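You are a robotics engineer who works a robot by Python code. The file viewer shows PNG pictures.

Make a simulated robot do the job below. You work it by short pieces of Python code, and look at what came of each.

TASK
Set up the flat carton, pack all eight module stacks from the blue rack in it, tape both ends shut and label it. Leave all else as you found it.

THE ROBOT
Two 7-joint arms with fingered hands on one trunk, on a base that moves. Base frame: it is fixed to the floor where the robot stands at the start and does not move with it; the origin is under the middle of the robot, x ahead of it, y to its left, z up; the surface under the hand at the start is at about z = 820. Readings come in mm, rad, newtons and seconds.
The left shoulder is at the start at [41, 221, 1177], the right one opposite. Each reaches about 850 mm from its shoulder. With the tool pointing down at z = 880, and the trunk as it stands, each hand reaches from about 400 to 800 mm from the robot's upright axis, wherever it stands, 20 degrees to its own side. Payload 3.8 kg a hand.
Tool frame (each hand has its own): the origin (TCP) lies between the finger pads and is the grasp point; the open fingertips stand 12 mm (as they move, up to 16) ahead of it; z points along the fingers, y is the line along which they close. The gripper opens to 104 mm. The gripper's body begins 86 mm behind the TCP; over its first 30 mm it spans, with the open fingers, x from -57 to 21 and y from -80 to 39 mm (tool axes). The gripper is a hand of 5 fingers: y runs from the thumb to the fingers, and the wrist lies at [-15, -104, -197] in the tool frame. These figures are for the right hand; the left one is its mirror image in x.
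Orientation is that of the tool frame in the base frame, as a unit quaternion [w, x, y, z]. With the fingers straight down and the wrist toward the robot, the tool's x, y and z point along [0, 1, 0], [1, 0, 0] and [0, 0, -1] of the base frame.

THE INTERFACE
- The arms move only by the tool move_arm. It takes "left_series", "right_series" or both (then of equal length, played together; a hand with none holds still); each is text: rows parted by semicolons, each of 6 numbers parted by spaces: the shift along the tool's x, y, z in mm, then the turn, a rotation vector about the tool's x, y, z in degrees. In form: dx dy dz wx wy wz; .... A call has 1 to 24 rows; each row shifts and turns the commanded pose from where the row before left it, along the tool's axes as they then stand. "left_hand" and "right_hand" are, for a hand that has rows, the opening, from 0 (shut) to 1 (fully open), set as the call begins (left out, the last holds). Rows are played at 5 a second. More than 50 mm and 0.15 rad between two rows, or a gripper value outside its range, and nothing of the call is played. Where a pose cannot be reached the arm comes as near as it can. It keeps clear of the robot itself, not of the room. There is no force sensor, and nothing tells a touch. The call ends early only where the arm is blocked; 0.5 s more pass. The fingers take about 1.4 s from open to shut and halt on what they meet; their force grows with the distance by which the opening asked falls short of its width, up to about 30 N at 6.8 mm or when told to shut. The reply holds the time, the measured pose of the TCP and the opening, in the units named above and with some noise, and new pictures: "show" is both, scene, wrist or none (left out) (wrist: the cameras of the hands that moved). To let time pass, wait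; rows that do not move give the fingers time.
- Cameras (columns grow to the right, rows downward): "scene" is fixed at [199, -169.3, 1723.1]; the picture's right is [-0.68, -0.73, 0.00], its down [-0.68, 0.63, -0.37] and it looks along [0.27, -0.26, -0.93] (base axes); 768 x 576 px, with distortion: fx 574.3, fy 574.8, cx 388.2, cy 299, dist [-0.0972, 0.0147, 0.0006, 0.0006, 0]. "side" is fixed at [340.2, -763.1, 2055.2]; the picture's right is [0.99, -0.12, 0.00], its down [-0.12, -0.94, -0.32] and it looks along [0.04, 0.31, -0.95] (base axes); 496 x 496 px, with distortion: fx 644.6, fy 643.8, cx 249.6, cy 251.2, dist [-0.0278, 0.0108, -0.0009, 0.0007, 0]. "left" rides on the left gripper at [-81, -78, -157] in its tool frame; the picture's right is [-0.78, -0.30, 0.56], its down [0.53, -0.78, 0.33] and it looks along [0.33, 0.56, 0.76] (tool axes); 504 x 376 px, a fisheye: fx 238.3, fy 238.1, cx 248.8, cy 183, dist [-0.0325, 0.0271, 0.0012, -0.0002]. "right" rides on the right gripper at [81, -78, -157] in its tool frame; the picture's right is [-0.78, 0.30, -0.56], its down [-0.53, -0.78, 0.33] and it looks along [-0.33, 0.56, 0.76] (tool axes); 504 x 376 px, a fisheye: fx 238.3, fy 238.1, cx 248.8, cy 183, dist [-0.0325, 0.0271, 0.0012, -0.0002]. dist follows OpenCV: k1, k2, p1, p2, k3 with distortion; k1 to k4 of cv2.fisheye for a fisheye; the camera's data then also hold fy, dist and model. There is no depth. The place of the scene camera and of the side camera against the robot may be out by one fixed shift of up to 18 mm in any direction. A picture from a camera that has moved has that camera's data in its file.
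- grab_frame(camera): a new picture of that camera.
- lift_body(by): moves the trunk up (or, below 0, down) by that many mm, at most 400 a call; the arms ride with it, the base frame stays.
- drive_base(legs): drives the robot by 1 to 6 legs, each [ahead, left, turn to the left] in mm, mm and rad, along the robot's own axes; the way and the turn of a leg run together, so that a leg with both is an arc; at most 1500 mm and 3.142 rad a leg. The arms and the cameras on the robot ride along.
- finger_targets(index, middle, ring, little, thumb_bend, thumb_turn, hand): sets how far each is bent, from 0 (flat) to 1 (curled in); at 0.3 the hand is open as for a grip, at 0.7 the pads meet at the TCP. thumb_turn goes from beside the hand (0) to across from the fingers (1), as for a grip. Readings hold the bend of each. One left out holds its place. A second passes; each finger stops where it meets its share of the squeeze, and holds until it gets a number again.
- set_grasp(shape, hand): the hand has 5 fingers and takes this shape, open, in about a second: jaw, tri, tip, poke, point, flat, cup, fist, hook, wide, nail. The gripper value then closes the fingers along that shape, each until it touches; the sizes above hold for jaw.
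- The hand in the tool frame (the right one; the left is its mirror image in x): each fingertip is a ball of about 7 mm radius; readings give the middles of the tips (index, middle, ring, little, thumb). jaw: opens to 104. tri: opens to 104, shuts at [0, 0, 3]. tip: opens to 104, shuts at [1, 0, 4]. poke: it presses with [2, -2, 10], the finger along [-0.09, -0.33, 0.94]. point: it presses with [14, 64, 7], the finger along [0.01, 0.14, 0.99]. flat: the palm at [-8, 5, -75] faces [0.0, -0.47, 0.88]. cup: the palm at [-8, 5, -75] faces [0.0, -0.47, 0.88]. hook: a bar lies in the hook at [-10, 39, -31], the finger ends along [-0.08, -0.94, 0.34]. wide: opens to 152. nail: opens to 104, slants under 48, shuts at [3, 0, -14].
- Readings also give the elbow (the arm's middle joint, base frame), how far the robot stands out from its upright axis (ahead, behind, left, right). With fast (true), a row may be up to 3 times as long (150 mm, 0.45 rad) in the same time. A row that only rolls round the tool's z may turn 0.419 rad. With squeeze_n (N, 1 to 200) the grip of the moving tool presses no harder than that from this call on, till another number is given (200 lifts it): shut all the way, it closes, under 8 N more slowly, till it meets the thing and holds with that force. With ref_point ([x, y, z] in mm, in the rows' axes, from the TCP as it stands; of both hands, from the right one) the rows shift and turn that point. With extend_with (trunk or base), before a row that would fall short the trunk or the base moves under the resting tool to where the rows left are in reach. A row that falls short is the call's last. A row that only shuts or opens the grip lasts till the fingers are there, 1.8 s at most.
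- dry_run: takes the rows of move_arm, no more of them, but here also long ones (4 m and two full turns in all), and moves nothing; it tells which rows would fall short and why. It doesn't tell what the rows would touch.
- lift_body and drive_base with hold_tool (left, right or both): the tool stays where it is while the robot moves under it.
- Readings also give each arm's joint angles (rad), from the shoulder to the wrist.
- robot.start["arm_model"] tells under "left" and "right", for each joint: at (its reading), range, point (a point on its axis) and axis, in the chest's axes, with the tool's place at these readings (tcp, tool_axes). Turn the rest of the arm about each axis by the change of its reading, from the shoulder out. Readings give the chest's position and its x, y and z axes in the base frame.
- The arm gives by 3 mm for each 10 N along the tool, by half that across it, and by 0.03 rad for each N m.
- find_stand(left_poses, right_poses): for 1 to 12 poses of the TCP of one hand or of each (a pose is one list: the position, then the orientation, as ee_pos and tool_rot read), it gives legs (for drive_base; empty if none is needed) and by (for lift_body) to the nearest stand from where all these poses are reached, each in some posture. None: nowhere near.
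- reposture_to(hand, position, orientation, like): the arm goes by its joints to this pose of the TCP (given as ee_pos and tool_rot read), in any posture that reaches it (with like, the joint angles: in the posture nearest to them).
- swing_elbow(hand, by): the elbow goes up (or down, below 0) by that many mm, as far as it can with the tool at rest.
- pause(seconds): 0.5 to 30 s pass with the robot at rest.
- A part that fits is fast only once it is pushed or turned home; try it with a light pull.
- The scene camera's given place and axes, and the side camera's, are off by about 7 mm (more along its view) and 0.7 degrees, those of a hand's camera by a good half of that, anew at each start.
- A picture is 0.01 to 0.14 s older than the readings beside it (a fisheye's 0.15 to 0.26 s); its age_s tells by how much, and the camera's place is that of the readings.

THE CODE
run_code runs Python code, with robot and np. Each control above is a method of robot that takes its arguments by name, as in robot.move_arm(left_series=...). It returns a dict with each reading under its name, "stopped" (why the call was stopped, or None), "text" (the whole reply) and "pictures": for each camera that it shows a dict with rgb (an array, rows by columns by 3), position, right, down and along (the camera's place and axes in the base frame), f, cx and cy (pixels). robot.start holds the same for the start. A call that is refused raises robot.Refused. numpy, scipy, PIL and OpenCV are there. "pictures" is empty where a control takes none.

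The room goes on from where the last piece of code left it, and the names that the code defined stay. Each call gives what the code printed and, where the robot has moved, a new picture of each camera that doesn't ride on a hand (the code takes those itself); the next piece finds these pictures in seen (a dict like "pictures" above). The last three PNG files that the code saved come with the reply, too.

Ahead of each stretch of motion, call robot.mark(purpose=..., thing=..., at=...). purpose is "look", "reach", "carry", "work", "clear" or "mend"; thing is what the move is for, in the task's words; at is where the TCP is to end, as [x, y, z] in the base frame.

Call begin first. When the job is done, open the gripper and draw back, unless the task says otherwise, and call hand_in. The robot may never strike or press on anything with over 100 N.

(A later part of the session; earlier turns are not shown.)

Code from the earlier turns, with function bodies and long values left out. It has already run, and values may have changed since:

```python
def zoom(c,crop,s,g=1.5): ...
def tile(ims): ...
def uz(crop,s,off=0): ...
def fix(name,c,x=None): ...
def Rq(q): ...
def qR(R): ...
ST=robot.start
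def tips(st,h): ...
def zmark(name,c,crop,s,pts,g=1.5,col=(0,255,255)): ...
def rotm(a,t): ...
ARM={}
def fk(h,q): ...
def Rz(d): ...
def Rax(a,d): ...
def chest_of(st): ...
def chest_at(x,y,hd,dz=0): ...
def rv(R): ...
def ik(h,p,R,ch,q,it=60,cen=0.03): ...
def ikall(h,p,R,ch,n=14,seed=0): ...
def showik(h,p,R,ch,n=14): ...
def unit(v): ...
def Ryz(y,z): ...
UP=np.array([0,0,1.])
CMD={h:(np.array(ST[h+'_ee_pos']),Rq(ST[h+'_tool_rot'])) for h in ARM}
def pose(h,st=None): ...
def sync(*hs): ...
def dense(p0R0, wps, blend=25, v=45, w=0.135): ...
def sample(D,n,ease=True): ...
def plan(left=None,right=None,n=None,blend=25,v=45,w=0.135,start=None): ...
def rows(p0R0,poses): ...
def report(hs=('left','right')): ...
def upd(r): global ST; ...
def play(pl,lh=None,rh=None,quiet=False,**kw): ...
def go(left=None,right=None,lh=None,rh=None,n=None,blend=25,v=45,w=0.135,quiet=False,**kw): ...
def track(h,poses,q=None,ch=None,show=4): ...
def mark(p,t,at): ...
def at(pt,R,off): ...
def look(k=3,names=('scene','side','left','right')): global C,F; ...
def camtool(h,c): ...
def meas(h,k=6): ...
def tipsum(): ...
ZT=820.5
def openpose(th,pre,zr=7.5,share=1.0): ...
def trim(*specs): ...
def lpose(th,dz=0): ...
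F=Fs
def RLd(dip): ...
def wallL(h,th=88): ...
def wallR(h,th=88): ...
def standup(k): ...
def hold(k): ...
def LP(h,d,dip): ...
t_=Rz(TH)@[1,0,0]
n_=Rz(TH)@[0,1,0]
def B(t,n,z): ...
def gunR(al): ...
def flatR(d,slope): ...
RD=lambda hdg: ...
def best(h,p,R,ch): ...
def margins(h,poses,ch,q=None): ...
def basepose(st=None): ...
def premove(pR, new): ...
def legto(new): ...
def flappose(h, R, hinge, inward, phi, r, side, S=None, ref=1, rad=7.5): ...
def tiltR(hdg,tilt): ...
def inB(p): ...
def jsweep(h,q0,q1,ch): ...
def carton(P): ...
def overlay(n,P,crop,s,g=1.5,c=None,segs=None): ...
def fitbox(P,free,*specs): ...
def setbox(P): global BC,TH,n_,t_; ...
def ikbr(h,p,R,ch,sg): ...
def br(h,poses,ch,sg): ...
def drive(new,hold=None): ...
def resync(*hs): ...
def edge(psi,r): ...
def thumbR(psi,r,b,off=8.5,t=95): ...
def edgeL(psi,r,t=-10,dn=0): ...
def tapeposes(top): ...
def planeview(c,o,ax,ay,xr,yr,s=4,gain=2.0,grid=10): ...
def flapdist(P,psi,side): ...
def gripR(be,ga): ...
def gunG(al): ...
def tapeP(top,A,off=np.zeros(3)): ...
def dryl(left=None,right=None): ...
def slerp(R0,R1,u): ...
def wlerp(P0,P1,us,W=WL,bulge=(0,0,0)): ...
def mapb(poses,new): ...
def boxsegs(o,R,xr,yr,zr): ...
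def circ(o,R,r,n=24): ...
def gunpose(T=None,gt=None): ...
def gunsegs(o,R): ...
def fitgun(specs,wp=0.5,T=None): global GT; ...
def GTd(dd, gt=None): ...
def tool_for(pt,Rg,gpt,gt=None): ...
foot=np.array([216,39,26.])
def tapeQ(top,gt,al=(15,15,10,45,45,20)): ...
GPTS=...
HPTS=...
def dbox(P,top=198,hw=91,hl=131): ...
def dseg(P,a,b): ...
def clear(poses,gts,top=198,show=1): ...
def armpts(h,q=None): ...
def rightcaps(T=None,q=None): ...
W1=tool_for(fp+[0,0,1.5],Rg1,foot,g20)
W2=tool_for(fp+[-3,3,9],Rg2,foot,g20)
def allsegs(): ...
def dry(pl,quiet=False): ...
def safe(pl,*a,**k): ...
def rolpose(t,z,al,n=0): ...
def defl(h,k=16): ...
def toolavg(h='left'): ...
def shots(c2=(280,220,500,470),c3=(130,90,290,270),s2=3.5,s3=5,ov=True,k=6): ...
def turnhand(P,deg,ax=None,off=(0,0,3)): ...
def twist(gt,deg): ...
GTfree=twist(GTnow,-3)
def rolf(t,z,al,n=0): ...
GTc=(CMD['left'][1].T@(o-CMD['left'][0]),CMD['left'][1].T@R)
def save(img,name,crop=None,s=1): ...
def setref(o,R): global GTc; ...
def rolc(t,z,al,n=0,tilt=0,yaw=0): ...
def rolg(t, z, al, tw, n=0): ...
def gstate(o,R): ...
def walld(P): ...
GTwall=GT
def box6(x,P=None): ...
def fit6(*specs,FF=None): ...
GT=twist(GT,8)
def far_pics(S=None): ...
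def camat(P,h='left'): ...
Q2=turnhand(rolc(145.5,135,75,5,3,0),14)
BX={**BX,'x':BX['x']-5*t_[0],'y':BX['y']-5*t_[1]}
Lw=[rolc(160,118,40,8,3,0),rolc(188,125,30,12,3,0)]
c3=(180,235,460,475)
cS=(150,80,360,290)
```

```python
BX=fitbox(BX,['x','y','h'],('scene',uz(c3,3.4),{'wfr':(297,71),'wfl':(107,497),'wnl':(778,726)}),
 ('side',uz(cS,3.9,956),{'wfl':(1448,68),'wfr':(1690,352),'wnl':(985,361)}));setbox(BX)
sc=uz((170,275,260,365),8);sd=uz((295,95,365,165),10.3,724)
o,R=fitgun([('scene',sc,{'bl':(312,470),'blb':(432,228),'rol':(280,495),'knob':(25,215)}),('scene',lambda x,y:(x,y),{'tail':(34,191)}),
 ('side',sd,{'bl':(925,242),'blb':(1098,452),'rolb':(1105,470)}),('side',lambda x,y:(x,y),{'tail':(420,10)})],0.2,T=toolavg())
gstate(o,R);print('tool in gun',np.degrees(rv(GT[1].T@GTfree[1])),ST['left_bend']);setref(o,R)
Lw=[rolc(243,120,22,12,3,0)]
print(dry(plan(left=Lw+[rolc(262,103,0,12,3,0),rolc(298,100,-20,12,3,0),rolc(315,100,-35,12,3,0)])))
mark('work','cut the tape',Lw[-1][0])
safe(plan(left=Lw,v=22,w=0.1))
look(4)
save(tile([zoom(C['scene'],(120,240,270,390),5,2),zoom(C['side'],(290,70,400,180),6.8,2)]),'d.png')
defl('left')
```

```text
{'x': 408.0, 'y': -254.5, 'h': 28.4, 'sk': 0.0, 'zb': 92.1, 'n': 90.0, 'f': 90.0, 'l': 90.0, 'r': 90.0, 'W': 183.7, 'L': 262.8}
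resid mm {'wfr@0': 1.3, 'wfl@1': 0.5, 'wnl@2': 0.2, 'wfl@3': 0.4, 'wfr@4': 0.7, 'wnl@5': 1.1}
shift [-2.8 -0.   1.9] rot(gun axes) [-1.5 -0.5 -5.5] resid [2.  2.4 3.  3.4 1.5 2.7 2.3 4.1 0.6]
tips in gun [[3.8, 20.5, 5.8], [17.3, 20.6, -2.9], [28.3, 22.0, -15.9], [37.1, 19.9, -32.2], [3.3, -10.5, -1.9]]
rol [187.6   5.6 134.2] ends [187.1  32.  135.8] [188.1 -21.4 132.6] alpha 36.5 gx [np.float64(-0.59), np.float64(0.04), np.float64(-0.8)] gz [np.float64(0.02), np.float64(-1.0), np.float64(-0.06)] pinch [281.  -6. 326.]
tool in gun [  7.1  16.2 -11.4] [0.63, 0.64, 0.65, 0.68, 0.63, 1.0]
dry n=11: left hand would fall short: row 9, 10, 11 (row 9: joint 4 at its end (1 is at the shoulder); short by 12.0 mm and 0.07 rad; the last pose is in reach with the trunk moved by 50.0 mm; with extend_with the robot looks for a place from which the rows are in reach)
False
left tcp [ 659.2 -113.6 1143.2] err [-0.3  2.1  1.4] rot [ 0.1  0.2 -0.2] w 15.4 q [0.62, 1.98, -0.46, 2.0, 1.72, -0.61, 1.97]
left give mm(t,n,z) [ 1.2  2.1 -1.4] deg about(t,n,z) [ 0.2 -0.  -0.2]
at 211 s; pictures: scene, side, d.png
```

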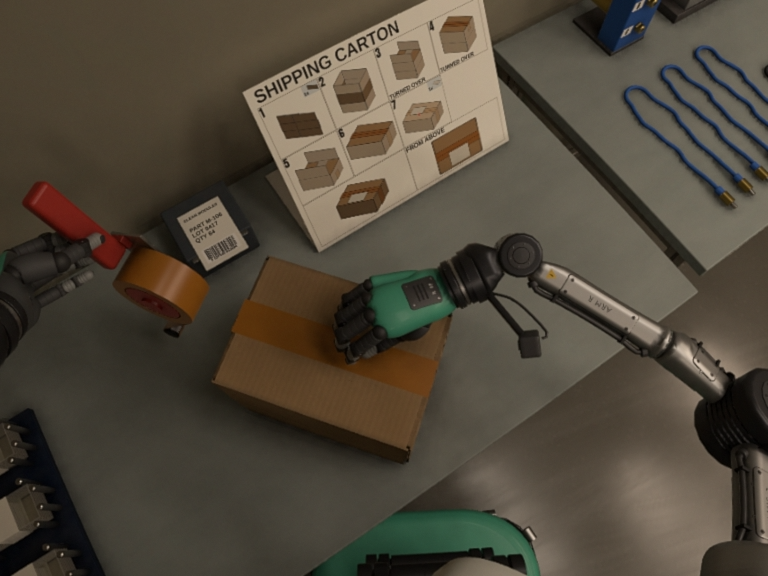

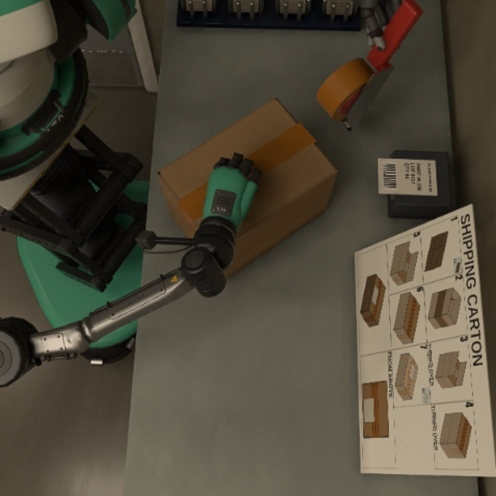

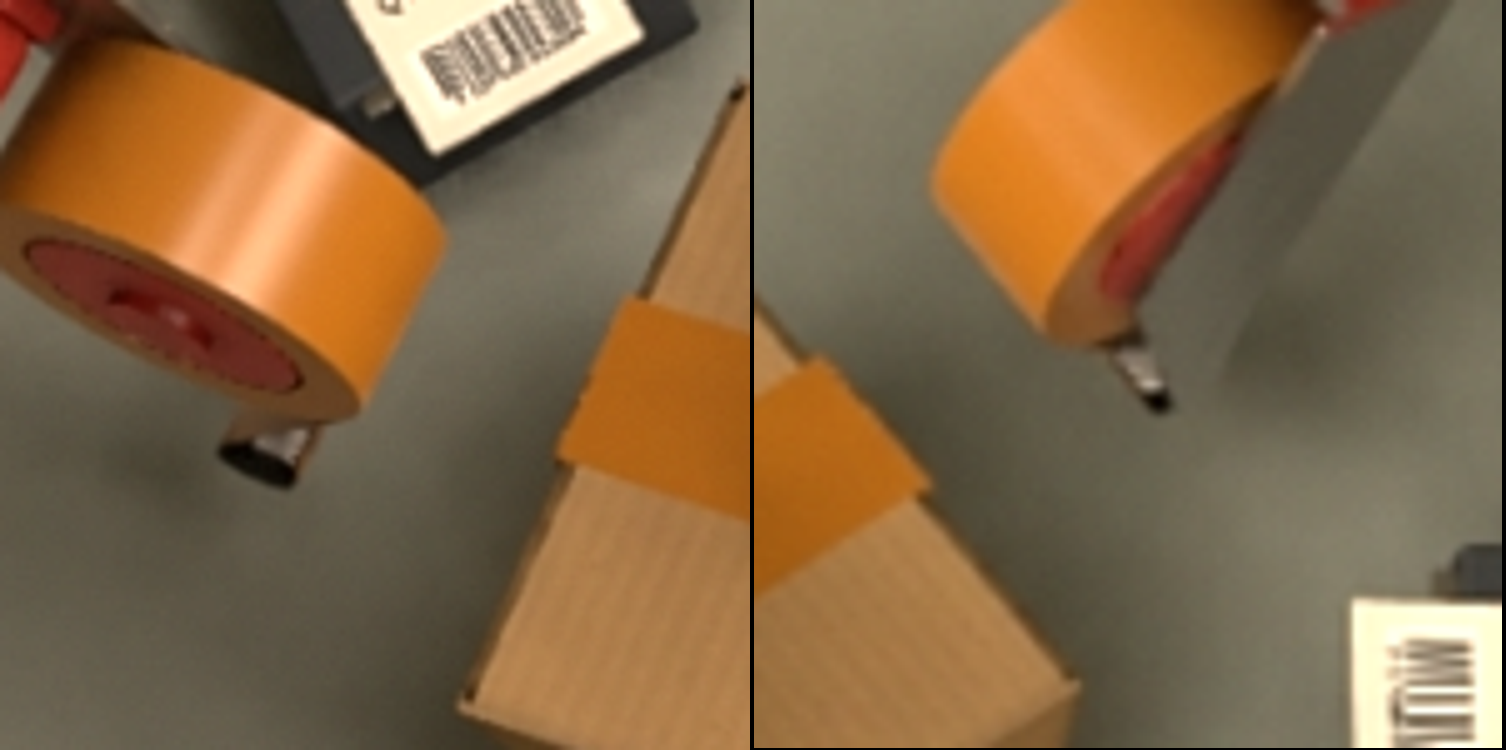

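```python
look(12)
save(tile([planeview(F['left'],B(131.4,0,194),-n_,-UP,(-110,40),(-20,110),6,4.0),zoom(C['left'],(120,240,260,376),5.75,3)]),'e.png')
S=gunsegs(*gunpose(toolavg()))
c1=(0,160,240,360);c2=(300,0,460,150)
save(tile([overlay('scene',None,c1,4,1.6,segs=S),overlay('side',None,c2,5.3,1.6,segs=S)]),'a.png')
save(overlay('left',None,(100,120,400,376),3,2,segs=S),'c.png')
```

```text
at 211 s; pictures: e.png, a.png, c.png
```

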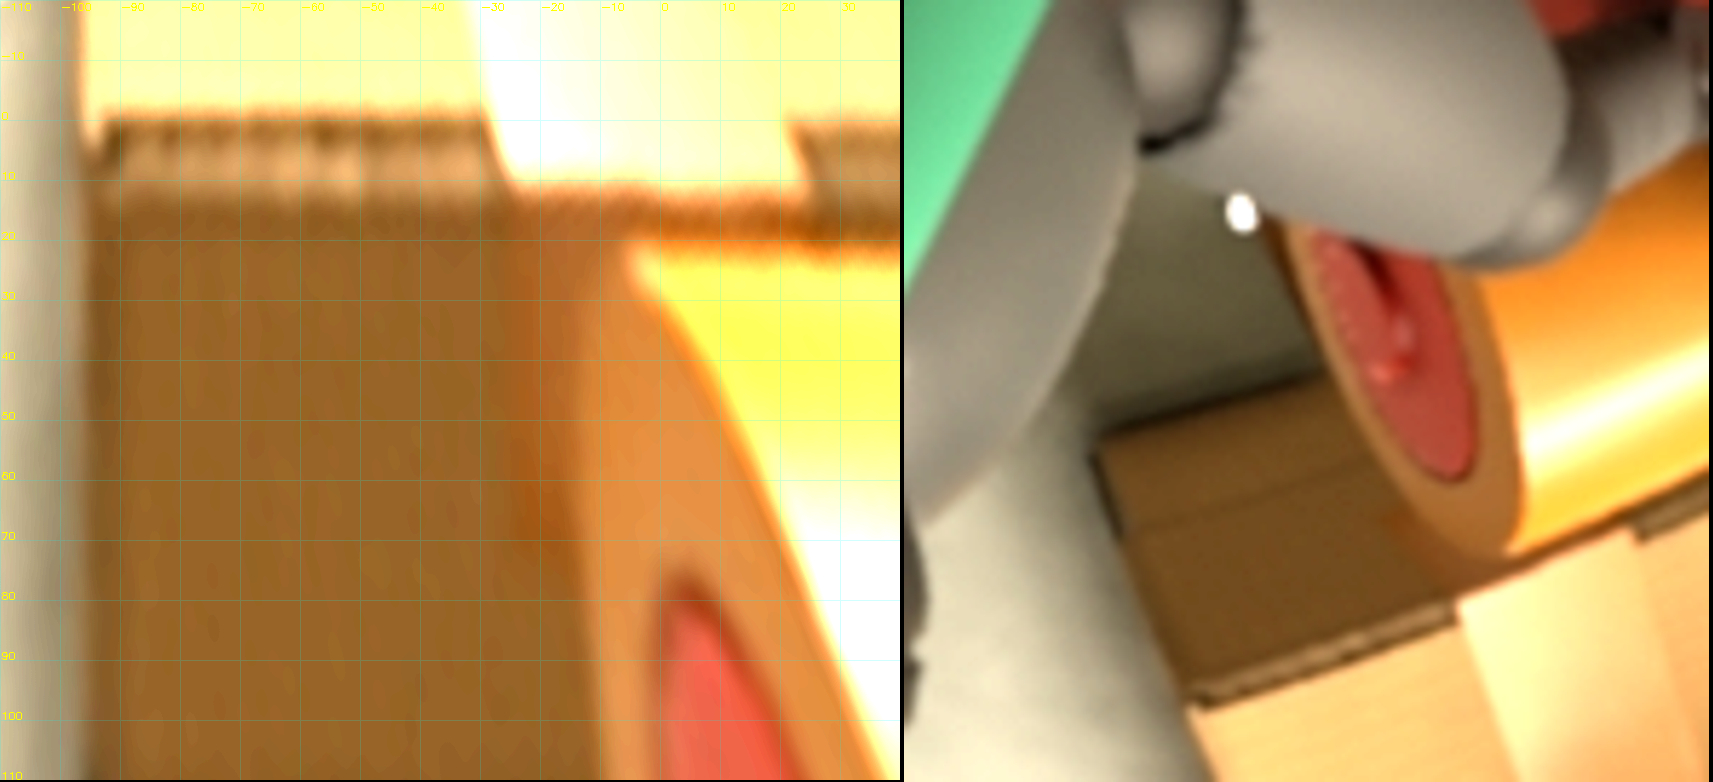

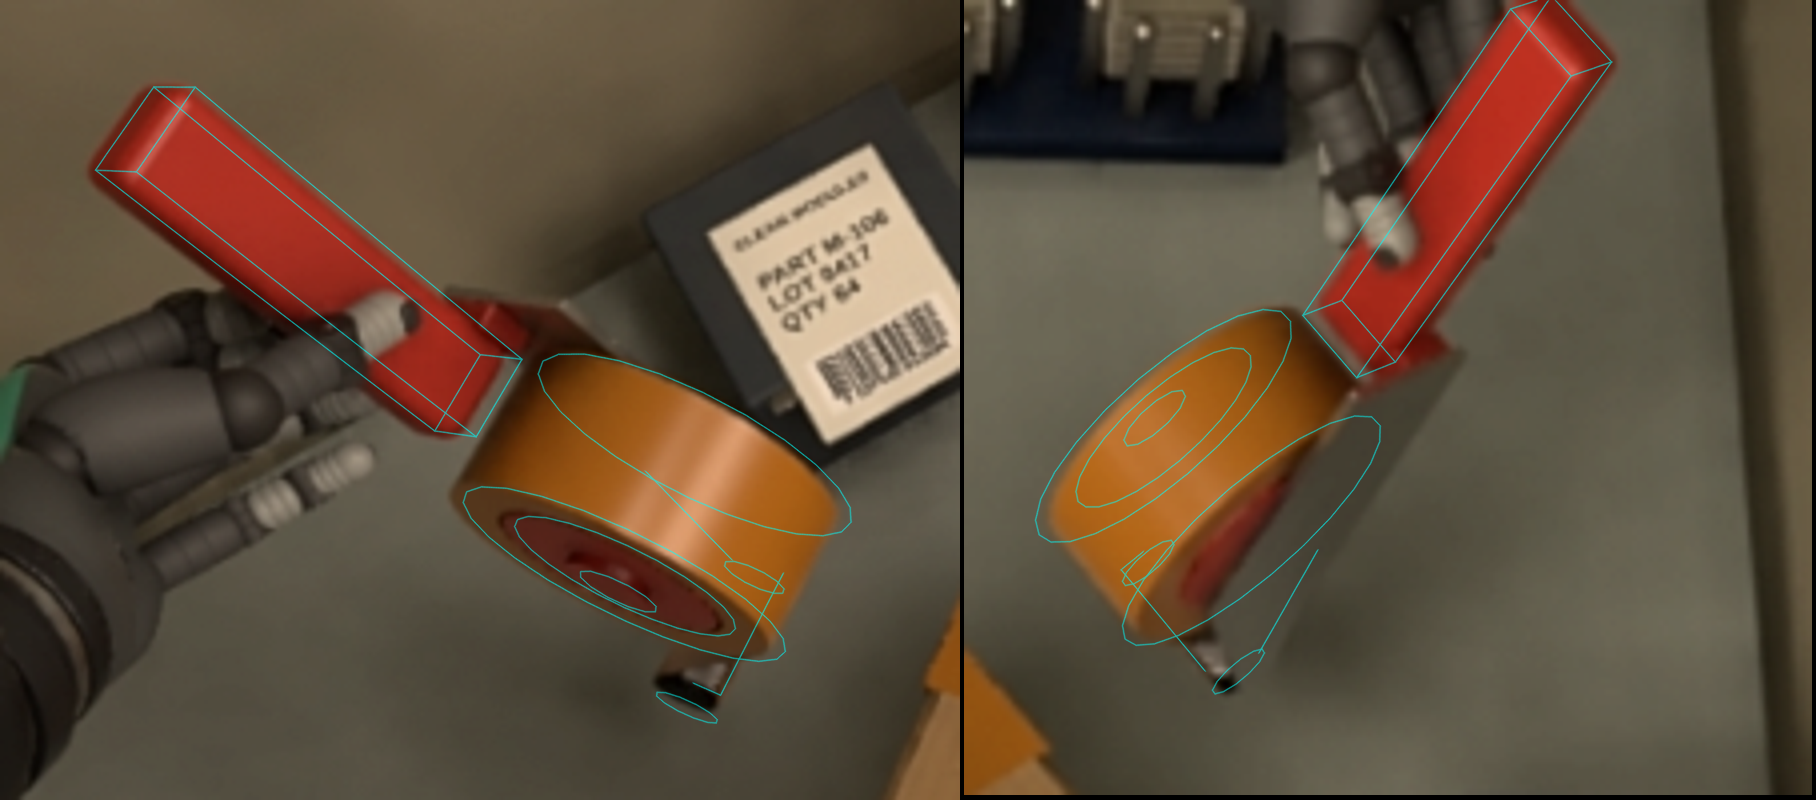

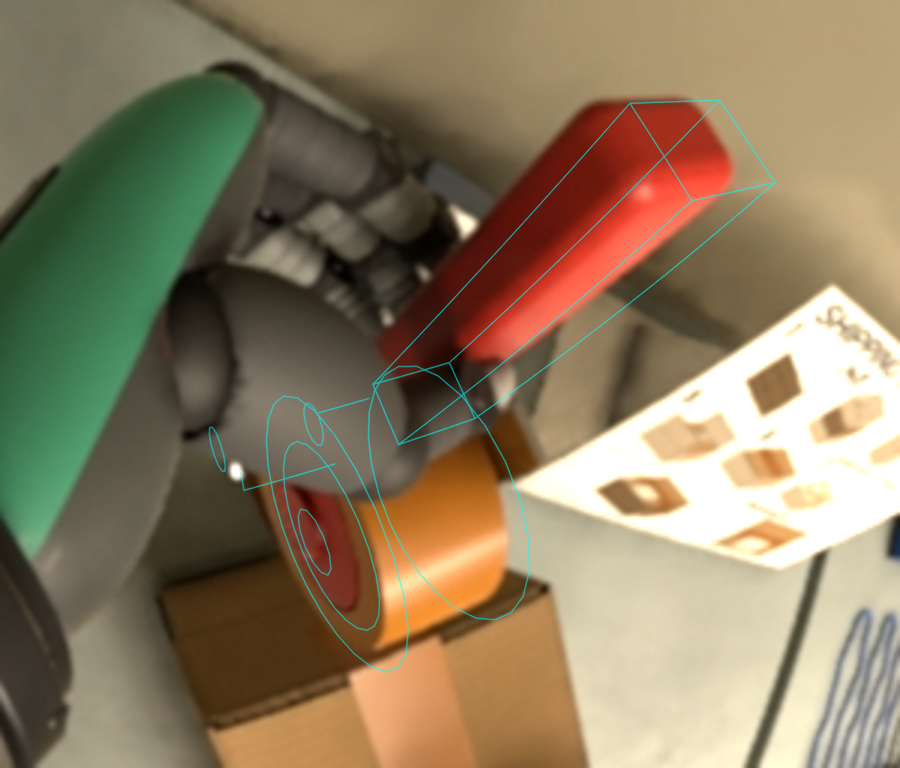

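```python
def rollR(zdir,be):
    # tool z along zdir (level); be=0: y down (wrist up); positive turns about zdir
    return Rax(zdir,be)@Ryz(-UP,zdir)
ch=chest_of(ST)
def flipposes(be0,sg,z0=130,zmid=185,zf=64,dt=45,k=10,side=-1):
    o=[]
    for u in np.linspace(0,1,k):
        z=np.interp(u,[0,0.15,0.5,0.8,1],[z0,zmid,zmid-20,140,zf])
        o.append((B(side*141+dt*u,0,z),rollR(-side*t_,be0+sg*180*u)))
    return o
for sg in(1,-1):
  for be1 in(-50,-25,0,25,50):
    be0=be1-sg*180;ps=flipposes(be0,sg)
    for br in(1,-1):
        r=ikbr('right',*ps[-1],ch,br)
        if r is None: print(sg,be1,br,'none');continue
        q=r[0];mg=[];ee=[]
        ps2=flipposes(be0,sg,k=25)[::-1]
        for p,Rm in ps2:
            q,e,m,el=ik('right',p,Rm,ch,q,25,0.01);mg.append(m);ee.append(e)
        print(sg,be1,br,'end q',r[0].round(1),'start q',q.round(1),'minmargin %.2f maxerr %.0f'%(min(mg),max(ee)),'elbow',el.round())
```

```text
1 -50 1 none
1 -50 -1 end q [ 1.2  0.8 -2.   2.2 -0.5 -0.9 -2.5] start q [ 0.8  0.9 -1.3  1.8 -2.9 -1.1 -3. ] minmargin 0.00 maxerr 138 elbow [-144. -535. 1024.]
1 -25 1 none
1 -25 -1 end q [ 1.3  0.8 -2.   2.3 -0.1 -0.7 -2.3] start q [ 0.6  0.9 -1.2  1.8 -2.9 -1.1 -3. ] minmargin 0.00 maxerr 22 elbow [-160. -511.  994.]
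1 0 1 end q [ 0.5  0.8 -1.   2.2 -2.3  0.7 -0.1] start q [ 0.4  0.8 -1.2  1.8 -2.7 -1.  -2.9] minmargin 0.00 maxerr 40 elbow [-178. -492.  978.]
1 0 -1 end q [ 1.6  0.9 -2.1  2.2  0.3 -0.3 -2.2] start q [ 0.5  0.9 -1.2  1.8 -2.7 -1.  -2.9] minmargin 0.00 maxerr 18 elbow [-176. -494.  980.]
1 25 1 end q [ 0.2  0.5 -0.5  2.1 -1.9  1.2 -0.3] start q [ 0.2  0.8 -1.   1.9 -2.5 -0.8 -2.7] minmargin 0.00 maxerr 39 elbow [-207. -458.  958.]
1 25 -1 end q [ 0.   0.1 -0.3  2.1  1.  -1.5  2.7] start q [-0.2  0.4 -0.5  1.9 -0.2  0.7  1. ] minmargin 0.00 maxerr 0 elbow [-223. -335.  908.]
1 50 1 end q [ 0.4  0.6 -0.7  1.9 -1.5  1.1 -0.2] start q [-0.1  0.7 -0.8  2.1 -2.4 -0.6 -2.6] minmargin 0.00 maxerr 55 elbow [-240. -407.  941.]
1 50 -1 none
-1 -50 1 none
-1 -50 -1 end q [ 1.2  0.8 -2.   2.2 -0.5 -0.9 -2.5] start q [ 0.8  0.9 -1.3  1.8  0.1  1.1 -0.1] minmargin 0.01 maxerr 0 elbow [-146. -535. 1025.]
-1 -25 1 none
-1 -25 -1 end q [ 1.3  0.8 -2.   2.3 -0.1 -0.7 -2.3] start q [ 0.6  0.9 -1.3  1.8  0.3  1.1  0.1] minmargin 0.04 maxerr 0 elbow [-157. -516. 1000.]
-1 0 1 end q [ 0.5  0.8 -1.   2.2 -2.3  0.7 -0.1] start q [ 0.2  0.7 -0.8  1.8  0.1  0.9  0.5] minmargin 0.29 maxerr 0 elbow [-197. -441.  942.]
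-1 0 -1 end q [ 1.6  0.9 -2.1  2.2  0.3 -0.3 -2.2] start q [ 0.5  0.9 -1.2  1.8  0.5  1.   0.2] minmargin 0.11 maxerr 0 elbow [-175. -496.  981.]
-1 25 1 end q [ 0.2  0.5 -0.5  2.1 -1.9  1.2 -0.3] start q [-0.1  0.6 -0.6  1.9  0.2  0.7  0.7] minmargin 0.42 maxerr 0 elbow [-224. -391.  926.]
-1 25 -1 end q [ 0.   0.1 -0.3  2.1  1.  -1.5  2.7] start q [ 0.1  0.6 -0.8  1.7  2.9 -1.1  3. ] minmargin 0.00 maxerr 452 elbow [-196. -411.  924.]
-1 50 1 end q [ 0.4  0.6 -0.7  1.9 -1.5  1.1 -0.2] start q [-0.2  0.6 -0.6  2.1  0.4  0.5  0.8] minmargin 0.42 maxerr 0 elbow [-247. -365.  927.]
-1 50 -1 none
at 211 s; pictures: none, as the robot has not moved
```

```python
rack=[(360,275),(668,225),(378,388),(686,338)]
def slots(cx,cy,hd): 
    t=Rz(hd)@[1,0,0];n=Rz(hd)@[0,1,0];return [np.array([cx,cy,0])+t*a+n*b for a in(-95,95) for b in(44,-44)]
for stand in[(0,-91,-40),(0,-91,-20),(-10,-100,-7),(10,-20,-25),(20,40,-30)]:
    chs=chest_at(*stand)
    for hd in(25,):
        ps=[(np.array([x,y,z]),tiltR(-9,0)) for x,y in rack for z in(880,)]
        pb=[(s+UP*z,tiltR(hd,0)) for s in slots(465,-222,hd) for z in(870,1070)]
        print(stand,hd,'rack',margins('left',ps,chs),'| box',margins('left',pb,chs))
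```

```text
(0, -91, -40) 25 rack 0.12 0.54 0.35 0.56 | box 0.33 0.22 0.37 0.25 0.33 0.10 0.42 0.23
(0, -91, -20) 25 rack 0.07 1.00 0.18 1.12 | box 0.43 0.33 0.32 0.32 0.50 0.35 0.55 0.39
(-10, -100, -7) 25 rack 0.17 1.19 0.50 0.73 | box 0.31 0.38 0.18 0.18 0.59 0.45 0.37 0.38
(10, -20, -25) 25 rack  --  0.80 0.07 0.95 | box 0.36 0.31 0.24 0.23 0.47 0.33 0.52 0.36
(20, 40, -30) 25 rack  --  0.65  --  0.82 | box 0.29 0.27 0.14 0.13 0.45 0.31 0.46 0.32
at 211 s; pictures: none, as the robot has not moved
```

```python
def Gflat(hd): c,s=np.cos(np.radians(hd)),np.sin(np.radians(hd));return np.array([[c,s,0],[s,-c,0],[0,0,-1.]])
Gorig=(np.array([478.,-3,848.5]),Gflat(-2.3))
def gunlean(psi,rho,G=Gorig,yaw=0,dz=0.5,dxy=(0,0)):
    o,R0=G;f=o+R0@foot;R=Rz(yaw)@R0@Rax([0,1,0],-psi)@Rax([1,0,0],rho)
    oo=f-R@foot+[dxy[0],dxy[1],0];oo[2]+=ZT+dz-(oo+GPTS@R.T)[:,2].min();return oo,R
def tool_gun(o,R,gt): return tool_for(o,R,np.zeros(3),gt)
print('GPTS z max',GPTS[:,2].max(),'flat height',gunlean(0,0)[0])
for psi,rho in[(20,0),(40,-15),(58,-35),(40,15)]:
    o_,R_=gunlean(psi,rho);print(psi,rho,o_.round(),'gx',R_[:,0].round(2).tolist(),'gz',R_[:,2].round(2).tolist())
for W in(W1,W2): o_,R_=gunpose(W,GTfree);print(o_.round(),'gx',R_[:,0].round(2).tolist(),'gz',R_[:,2].round(2).tolist())
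for stand in[(0,-91,-40),(0,-91,-30),(-10,-100,-25),(-20,-110,-20),(-30,-130,-15),(-20,-105,-8)]:
    chs=chest_at(*stand);out=[]
    for be1 in(0,25,50):
        ps2=flipposes(be1+180,-1,k=25)[::-1];r=ikbr('right',*ps2[0],chs,1)
        if r is None: out.append('none');continue
        q=r[0];mg=[];ee=[]
        for p,Rm in ps2: q,e,m,el=ik('right',p,Rm,chs,q,25,0.01);mg.append(m);ee.append(e)
        out.append('%.2f/%.0f'%(min(mg),max(ee)))
    gp=[tool_gun(*gunlean(a,b),GTc) for a,b in[(58,-35),(40,-15),(20,0),(0,0)]]
    print(stand,'flip',out,'gun',margins('left',gp,chs))
```

```text
GPTS z max 27.0 flat height [478.  -3. 848.]
20 0 [500.  -4. 922.] gx [0.94, -0.04, -0.34] gz [-0.34, 0.01, -0.94]
40 -15 [538.  -0. 976.] gx [0.77, -0.03, -0.64] gz [-0.63, -0.23, -0.74]
58 -35 [ 579.    1. 1010.] gx [0.53, -0.02, -0.85] gz [-0.72, -0.55, -0.43]
40 15 [551. -14. 992.] gx [0.77, -0.03, -0.64] gz [-0.61, 0.28, -0.74]
[466.  -6. 979.] gx [0.68, -0.13, -0.72] gz [-0.73, -0.06, -0.68]
[ 497.  -22. 1016.] gx [0.49, -0.05, -0.87] gz [-0.79, -0.45, -0.42]
(0, -91, -40) flip ['0.30/0', '0.43/0', '0.43/0'] gun 0.64 0.66 0.25 0.04
(0, -91, -30) flip ['0.18/0', '0.30/0', '0.34/0'] gun 0.64 0.75 0.36 0.13
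(-10, -100, -25) flip ['0.13/0', '0.26/0', '0.31/0'] gun 0.61 0.72 0.46 0.21
(-20, -110, -20) flip ['none', '0.22/0', '0.28/0'] gun 0.66 0.74 0.57 0.30
(-30, -130, -15) flip ['none', '0.17/0', '0.25/0'] gun 0.56 0.71 0.69 0.40
(-20, -105, -8) flip ['none', '0.00/242', '0.21/0'] gun 0.56 0.74 0.77 0.47
at 211 s; pictures: none, as the robot has not moved
```

```python
NEW=(-20,-110,-20)
BE0=218
pre=(B(-185,0,135),rollR(t_,BE0))
pr,Rr=CMD['right']
w=mapb([(B(-175,15,215),rollR(t_,130)),pre],NEW)
Rw=[(pr+UP*25-t_*15,Rr),(B(-190,-50,250),Rz(-12)@Rax(n_,15)@rollR(t_,60)),w[0],w[1]]
print([inB(p).round() for p,_ in Rw])
pl=plan(right=Rw,blend=25,v=45,w=0.14);print(len(pl['right']),dry(pl));track('right',pl['right'],show=3)
HR=HPTS*[-1,1,1]
print([ (round(dbox(p+HR@Rm.T)),round((p+HR@Rm.T)[:,2].min()-ZT)) for p,Rm in pl['right']])
```

```text
[array([-53.,   2., 233.]), array([-190.,  -50.,  250.]), array([-263.,   -4.,  215.]), array([-277.,  -15.,  135.])]
dry n=34: every row is in reach
34 True
   2 [1.33, 0.68, -1.18, 1.79, -0.8, 1.02, 1.79] e 0 m 0.73 [ -36. -559. 1101.]
   5 [1.33, 0.81, -1.13, 1.92, -0.86, 1.05, 1.47] e 0 m 0.59 [ -73. -569. 1110.]
   8 [1.28, 0.96, -1.06, 2.06, -0.91, 1.05, 1.12] e 0 m 0.46 [-119. -572. 1115.]
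   11 [1.19, 1.14, -0.98, 2.18, -0.93, 1.02, 0.69] e 0 m 0.34 [-171. -567. 1120.]
   14 [0.95, 1.34, -0.89, 2.24, -0.63, 0.88, 0.27] e 0 m 0.28 [-230. -549. 1130.]
   17 [0.68, 1.48, -0.88, 2.26, -0.1, 0.84, -0.09] e 0 m 0.25 [-265. -533. 1145.]
   20 [0.48, 1.56, -0.96, 2.28, 0.35, 0.95, -0.39] e 0 m 0.23 [-279. -525. 1155.]
   23 [0.35, 1.5, -1.05, 2.25, 0.58, 1.1, -0.41] e 0 m 0.26 [-277. -523. 1133.]
   26 [0.24, 1.38, -1.08, 2.2, 0.74, 1.19, -0.27] e 0 m 0.32 [-273. -517. 1097.]
   29 [0.13, 1.29, -1.08, 2.18, 0.9, 1.24, -0.1] e 0 m 0.33 [-274. -505. 1069.]
   32 [0.02, 1.22, -1.06, 2.2, 1.09, 1.24, 0.07] e 0 m 0.31 [-280. -491. 1050.]
   33 [-0.0, 1.21, -1.05, 2.2, 1.12, 1.23, 0.1] e 0 m 0.31 [-281. -488. 1048.]
right worst margin 0.23 err 0 step 0.18
[(16, 214), (19, 217), (19, 217), (19, 217), (20, 218), (21, 219), (25, 221), (31, 223), (34, 226), (38, 224), (45, 221), (54, 219), (62, 218), (71, 216), (76, 214), (81, 198), (87, 177), (93, 159), (99, 142), (105, 127), (111, 115), (118, 106), (122, 98), (123, 92), (125, 88), (127, 87), (129, 84), (131, 72), (133, 62), (133, 55), (133, 49), (134, 46), (135, 41), (135, 38)]
at 211 s; pictures: scene, side
```

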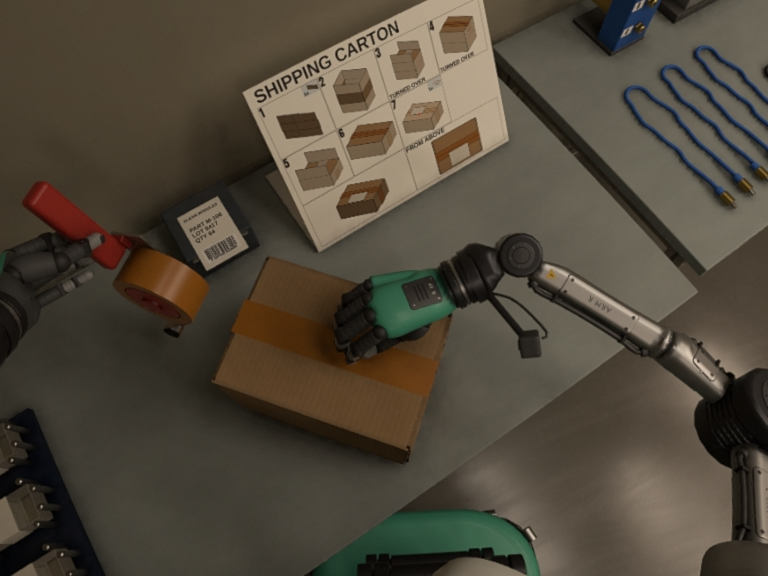

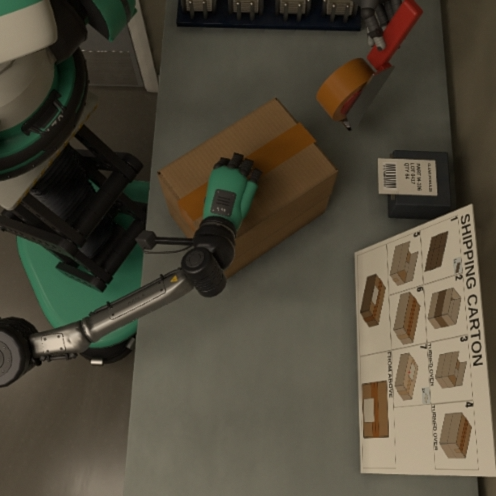

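```python
mark('carry','tape gun back to its place',Gorig[0])
drive(NEW,hold='both')
for h in ARM:
    p,Rm,_=meas(h,12);CMD[h]=(p,Rm)
look(4)
c1=(0,160,240,360);c2=(300,0,460,150)
S=gunsegs(*gunpose(toolavg()))
save(tile([overlay('scene',None,c1,4,1.6,segs=S),overlay('side',None,c2,5.3,1.6,segs=S)]),'a.png')
gl=[gunlean(60,-45,dz=14),gunlean(50,-25,dz=0.5),gunlean(35,-8),gunlean(18,0),gunlean(0,0,dz=0.5)]
Lw=[tool_gun(*g,GT) for g in gl]
plL=plan(left=Lw,blend=15,v=40,w=0.13);print(len(plL['left']),dry(plL));track('left',plL['left'],show=3)
for P in plL['left']:
    oo,RR=gunpose(P);G=oo+GPTS@RR.T;H=P[0]+HPTS@P[1].T
    print('gun zmin %.0f ymax %.0f wall %.0f box %.0f | hand zmin %.0f wall %.0f box %.0f'%(G[:,2].min()-ZT,G[:,1].max(),walld(G),dbox(G),H[:,2].min()-ZT,walld(H),dbox(H)))
```

```text
base [-24.3, -108.3, -0.355] [-19.6, -109.8, 1178.5]
left tcp [ 659.7 -115.2 1142. ] err [0.2 0.5 0.2] rot [-0.2  0.  -0.1] w 15.4 q [-0.55, 2.22, 0.6, 1.64, 2.04, -0.48, 1.74]
right tcp [ 373.9 -273.  1032.3] err [ 0.3 -2.1  4. ] rot [ 0.  -0.4 -0.1] w 12.5 q [1.13, 0.99, -1.07, 1.94, -0.78, 0.78, 2.04]
dry n=25: every row is in reach
25 True
   2 [-0.75, 2.01, 0.82, 1.64, 2.15, -0.5, 1.14] e 0 m 0.41 [ 297.  281. 1253.]
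   5 [-0.92, 1.93, 0.94, 1.55, 2.53, -0.61, 0.34] e 0 m 0.23 [ 295.  293. 1224.]
   8 [-1.03, 1.94, 0.99, 1.42, 2.78, -0.83, -0.26] e 0 m 0.08 [ 301.  289. 1212.]
   11 [-1.11, 1.98, 1.0, 1.28, 2.86, -1.06, -0.7] e 0 m 0.00 [ 312.  278. 1207.]
   14 [-1.09, 2.06, 0.96, 1.24, 2.77, -1.2, -0.96] e 0 m 0.06 [ 323.  263. 1215.]
   17 [-0.94, 2.06, 0.83, 1.46, 2.53, -1.1, -1.04] e 0 m 0.22 [ 316.  266. 1235.]
   20 [-0.7, 1.99, 0.58, 1.87, 2.12, -0.8, -0.92] e 0 m 0.45 [ 291.  289. 1248.]
   23 [-0.61, 1.96, 0.24, 2.2, 1.01, -0.4, -0.14] e 0 m 0.31 [ 280.  300. 1244.]
   24 [-0.68, 1.92, 0.26, 2.23, 0.74, -0.43, 0.04] e 0 m 0.29 [ 278.  306. 1229.]
left worst margin 0.00 err 1 step 0.57
gun zmin 100 ymax -89 wall 181 box 43 | hand zmin 257 wall 169 box 146
gun zmin 88 ymax -74 wall 189 box 44 | hand zmin 249 wall 172 box 144
gun zmin 77 ymax -60 wall 197 box 45 | hand zmin 240 wall 176 box 144
gun zmin 67 ymax -48 wall 204 box 52 | hand zmin 233 wall 180 box 146
gun zmin 58 ymax -38 wall 200 box 60 | hand zmin 225 wall 186 box 149
gun zmin 50 ymax -26 wall 196 box 68 | hand zmin 218 wall 192 box 153
gun zmin 43 ymax -11 wall 192 box 78 | hand zmin 211 wall 195 box 148
gun zmin 37 ymax 7 wall 184 box 91 | hand zmin 204 wall 195 box 142
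gun zmin 31 ymax 23 wall 175 box 105 | hand zmin 195 wall 195 box 137
gun zmin 26 ymax 37 wall 167 box 113 | hand zmin 187 wall 197 box 135
gun zmin 22 ymax 50 wall 160 box 119 | hand zmin 179 wall 200 box 136
gun zmin 18 ymax 62 wall 153 box 127 | hand zmin 171 wall 204 box 139
gun zmin 14 ymax 72 wall 148 box 130 | hand zmin 164 wall 209 box 133
gun zmin 10 ymax 77 wall 145 box 125 | hand zmin 159 wall 215 box 124
gun zmin 5 ymax 80 wall 143 box 121 | hand zmin 156 wall 221 box 116
gun zmin 1 ymax 81 wall 142 box 117 | hand zmin 152 wall 228 box 108
gun zmin -0 ymax 81 wall 143 box 111 | hand zmin 148 wall 240 box 99
gun zmin -1 ymax 80 wall 144 box 106 | hand zmin 145 wall 254 box 90
gun zmin 0 ymax 78 wall 146 box 101 | hand zmin 140 wall 269 box 73
gun zmin -1 ymax 75 wall 149 box 97 | hand zmin 129 wall 286 box 60
gun zmin -1 ymax 74 wall 153 box 93 | hand zmin 107 wall 303 box 51
gun zmin 0 ymax 72 wall 159 box 90 | hand zmin 83 wall 316 box 49
gun zmin -0 ymax 72 wall 164 box 89 | hand zmin 55 wall 325 box 54
gun zmin 0 ymax 72 wall 171 box 89 | hand zmin 27 wall 334 box 57
gun zmin 0 ymax 72 wall 176 box 88 | hand zmin 14 wall 339 box 54
at 215 s; pictures: scene, side, a.png
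```

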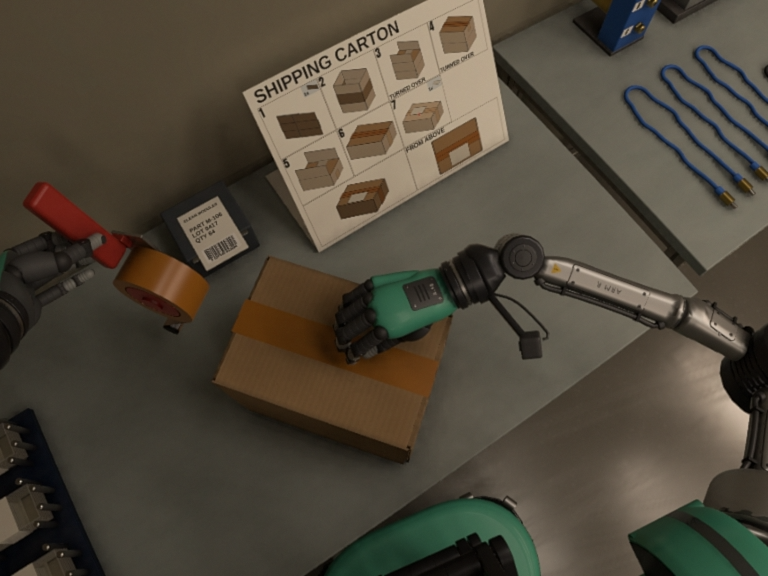

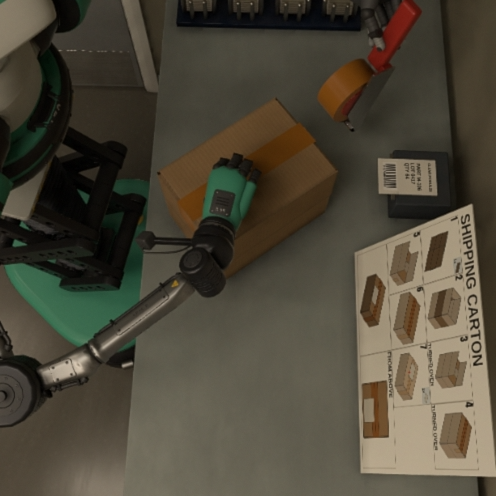

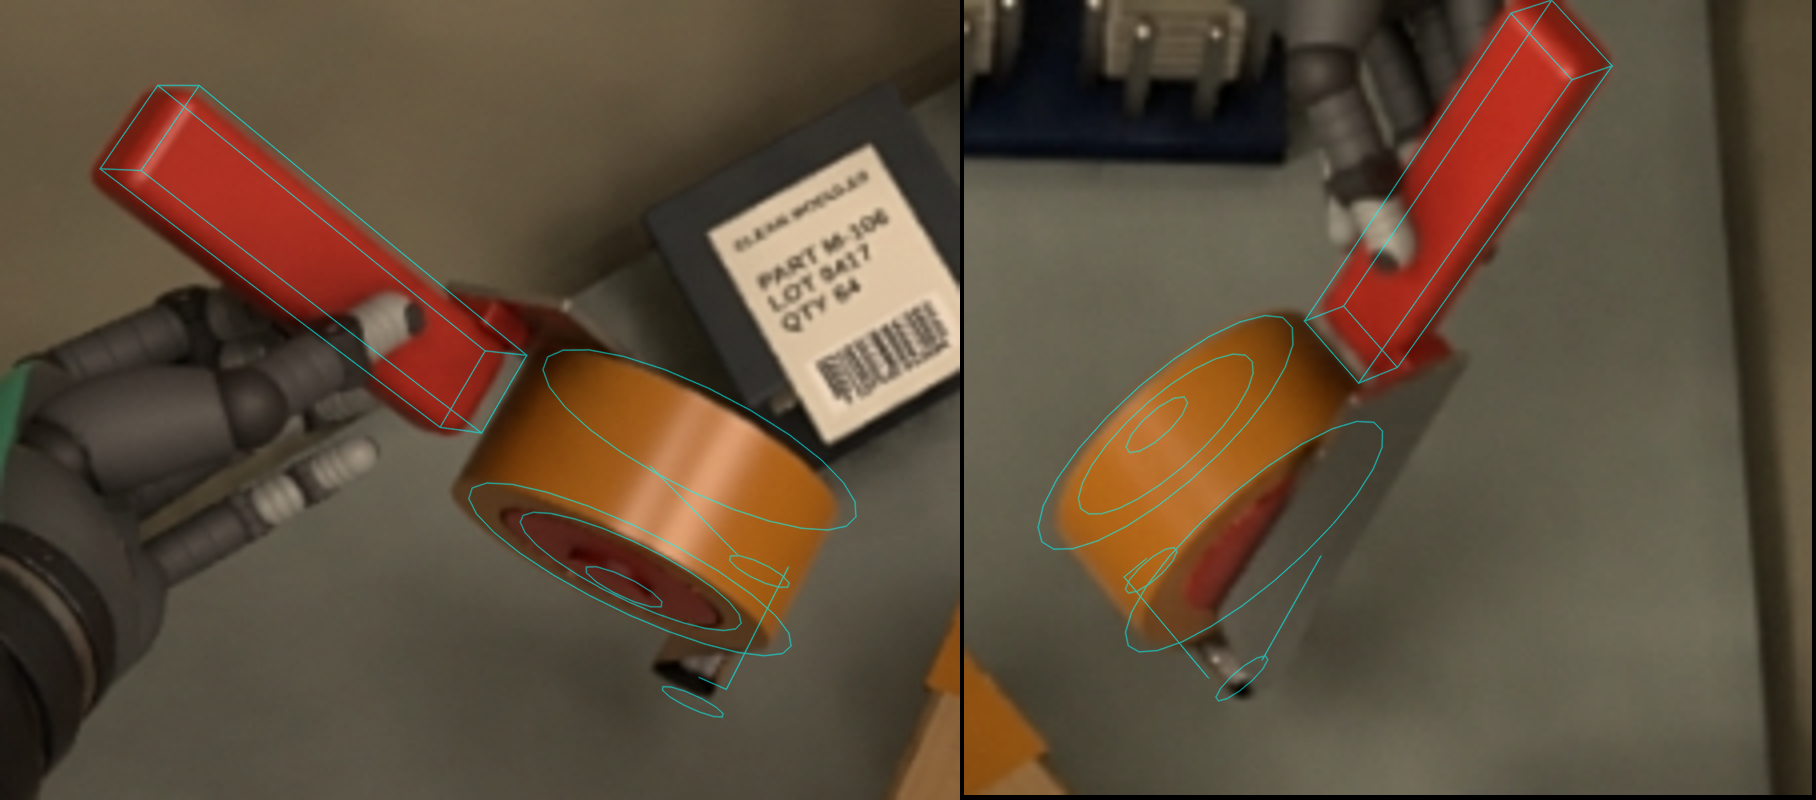

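```python
pr,Rr=CMD['right']
Rw=[(pr+UP*25-t_*15,Rr),(B(-185,-30,245),Rax(n_,15)@rollR(t_,60)),(B(-190,5,205),rollR(t_,130)),pre]
plR=plan(right=Rw,blend=25,v=45,w=0.14)['right'];print(len(plR))
Lw=[tool_gun(*g,GT) for g in gl[:4]+[gunlean(4,0)]]
plL=plan(left=Lw,blend=15,v=40,w=0.135)['left'];print(len(plL))
n1=24
pl={'left':plan(left=Lw,blend=15,v=40,w=0.14,n=n1)['left'],'right':plR[:n1]};print(len(pl['left']))
assert dry({'right':plR},True)
mark('carry','tape gun back to its place',Lw[-1][0])
safe(pl,rh=0.5)
plR_rest=plR[n1:]
look(4)
S=gunsegs(*gunpose(toolavg()))+[(a,b) for a,b in gunsegs(*Gorig)[:12]]
c1=(60,240,340,520);c2=(190,0,440,170)
save(tile([overlay('scene',None,c1,3.2,1.6,segs=S),overlay('side',None,c2,4,1.6,segs=S)]),'a.png')
save(overlay('left',None,(100,120,400,376),3,2,segs=S),'c.png')
```

```text
34
23
24
left tcp [486.3 -10.9 869.1] err [-1.6 -0.7  3.4] rot [-0.4  0.1  0.2] w 14.4 q [-0.86, 1.78, 0.57, 2.2, 1.12, -0.57, -0.36]
right tcp [ 241.  -341.2 1016. ] err [ 1.5 -0.4  0.4] rot [ 0.4 -0.   0.2] w 51.5 q [0.66, 1.52, -1.38, 2.21, 0.58, 1.17, -0.4]
at 220 s; pictures: scene, side, a.png, c.png
```

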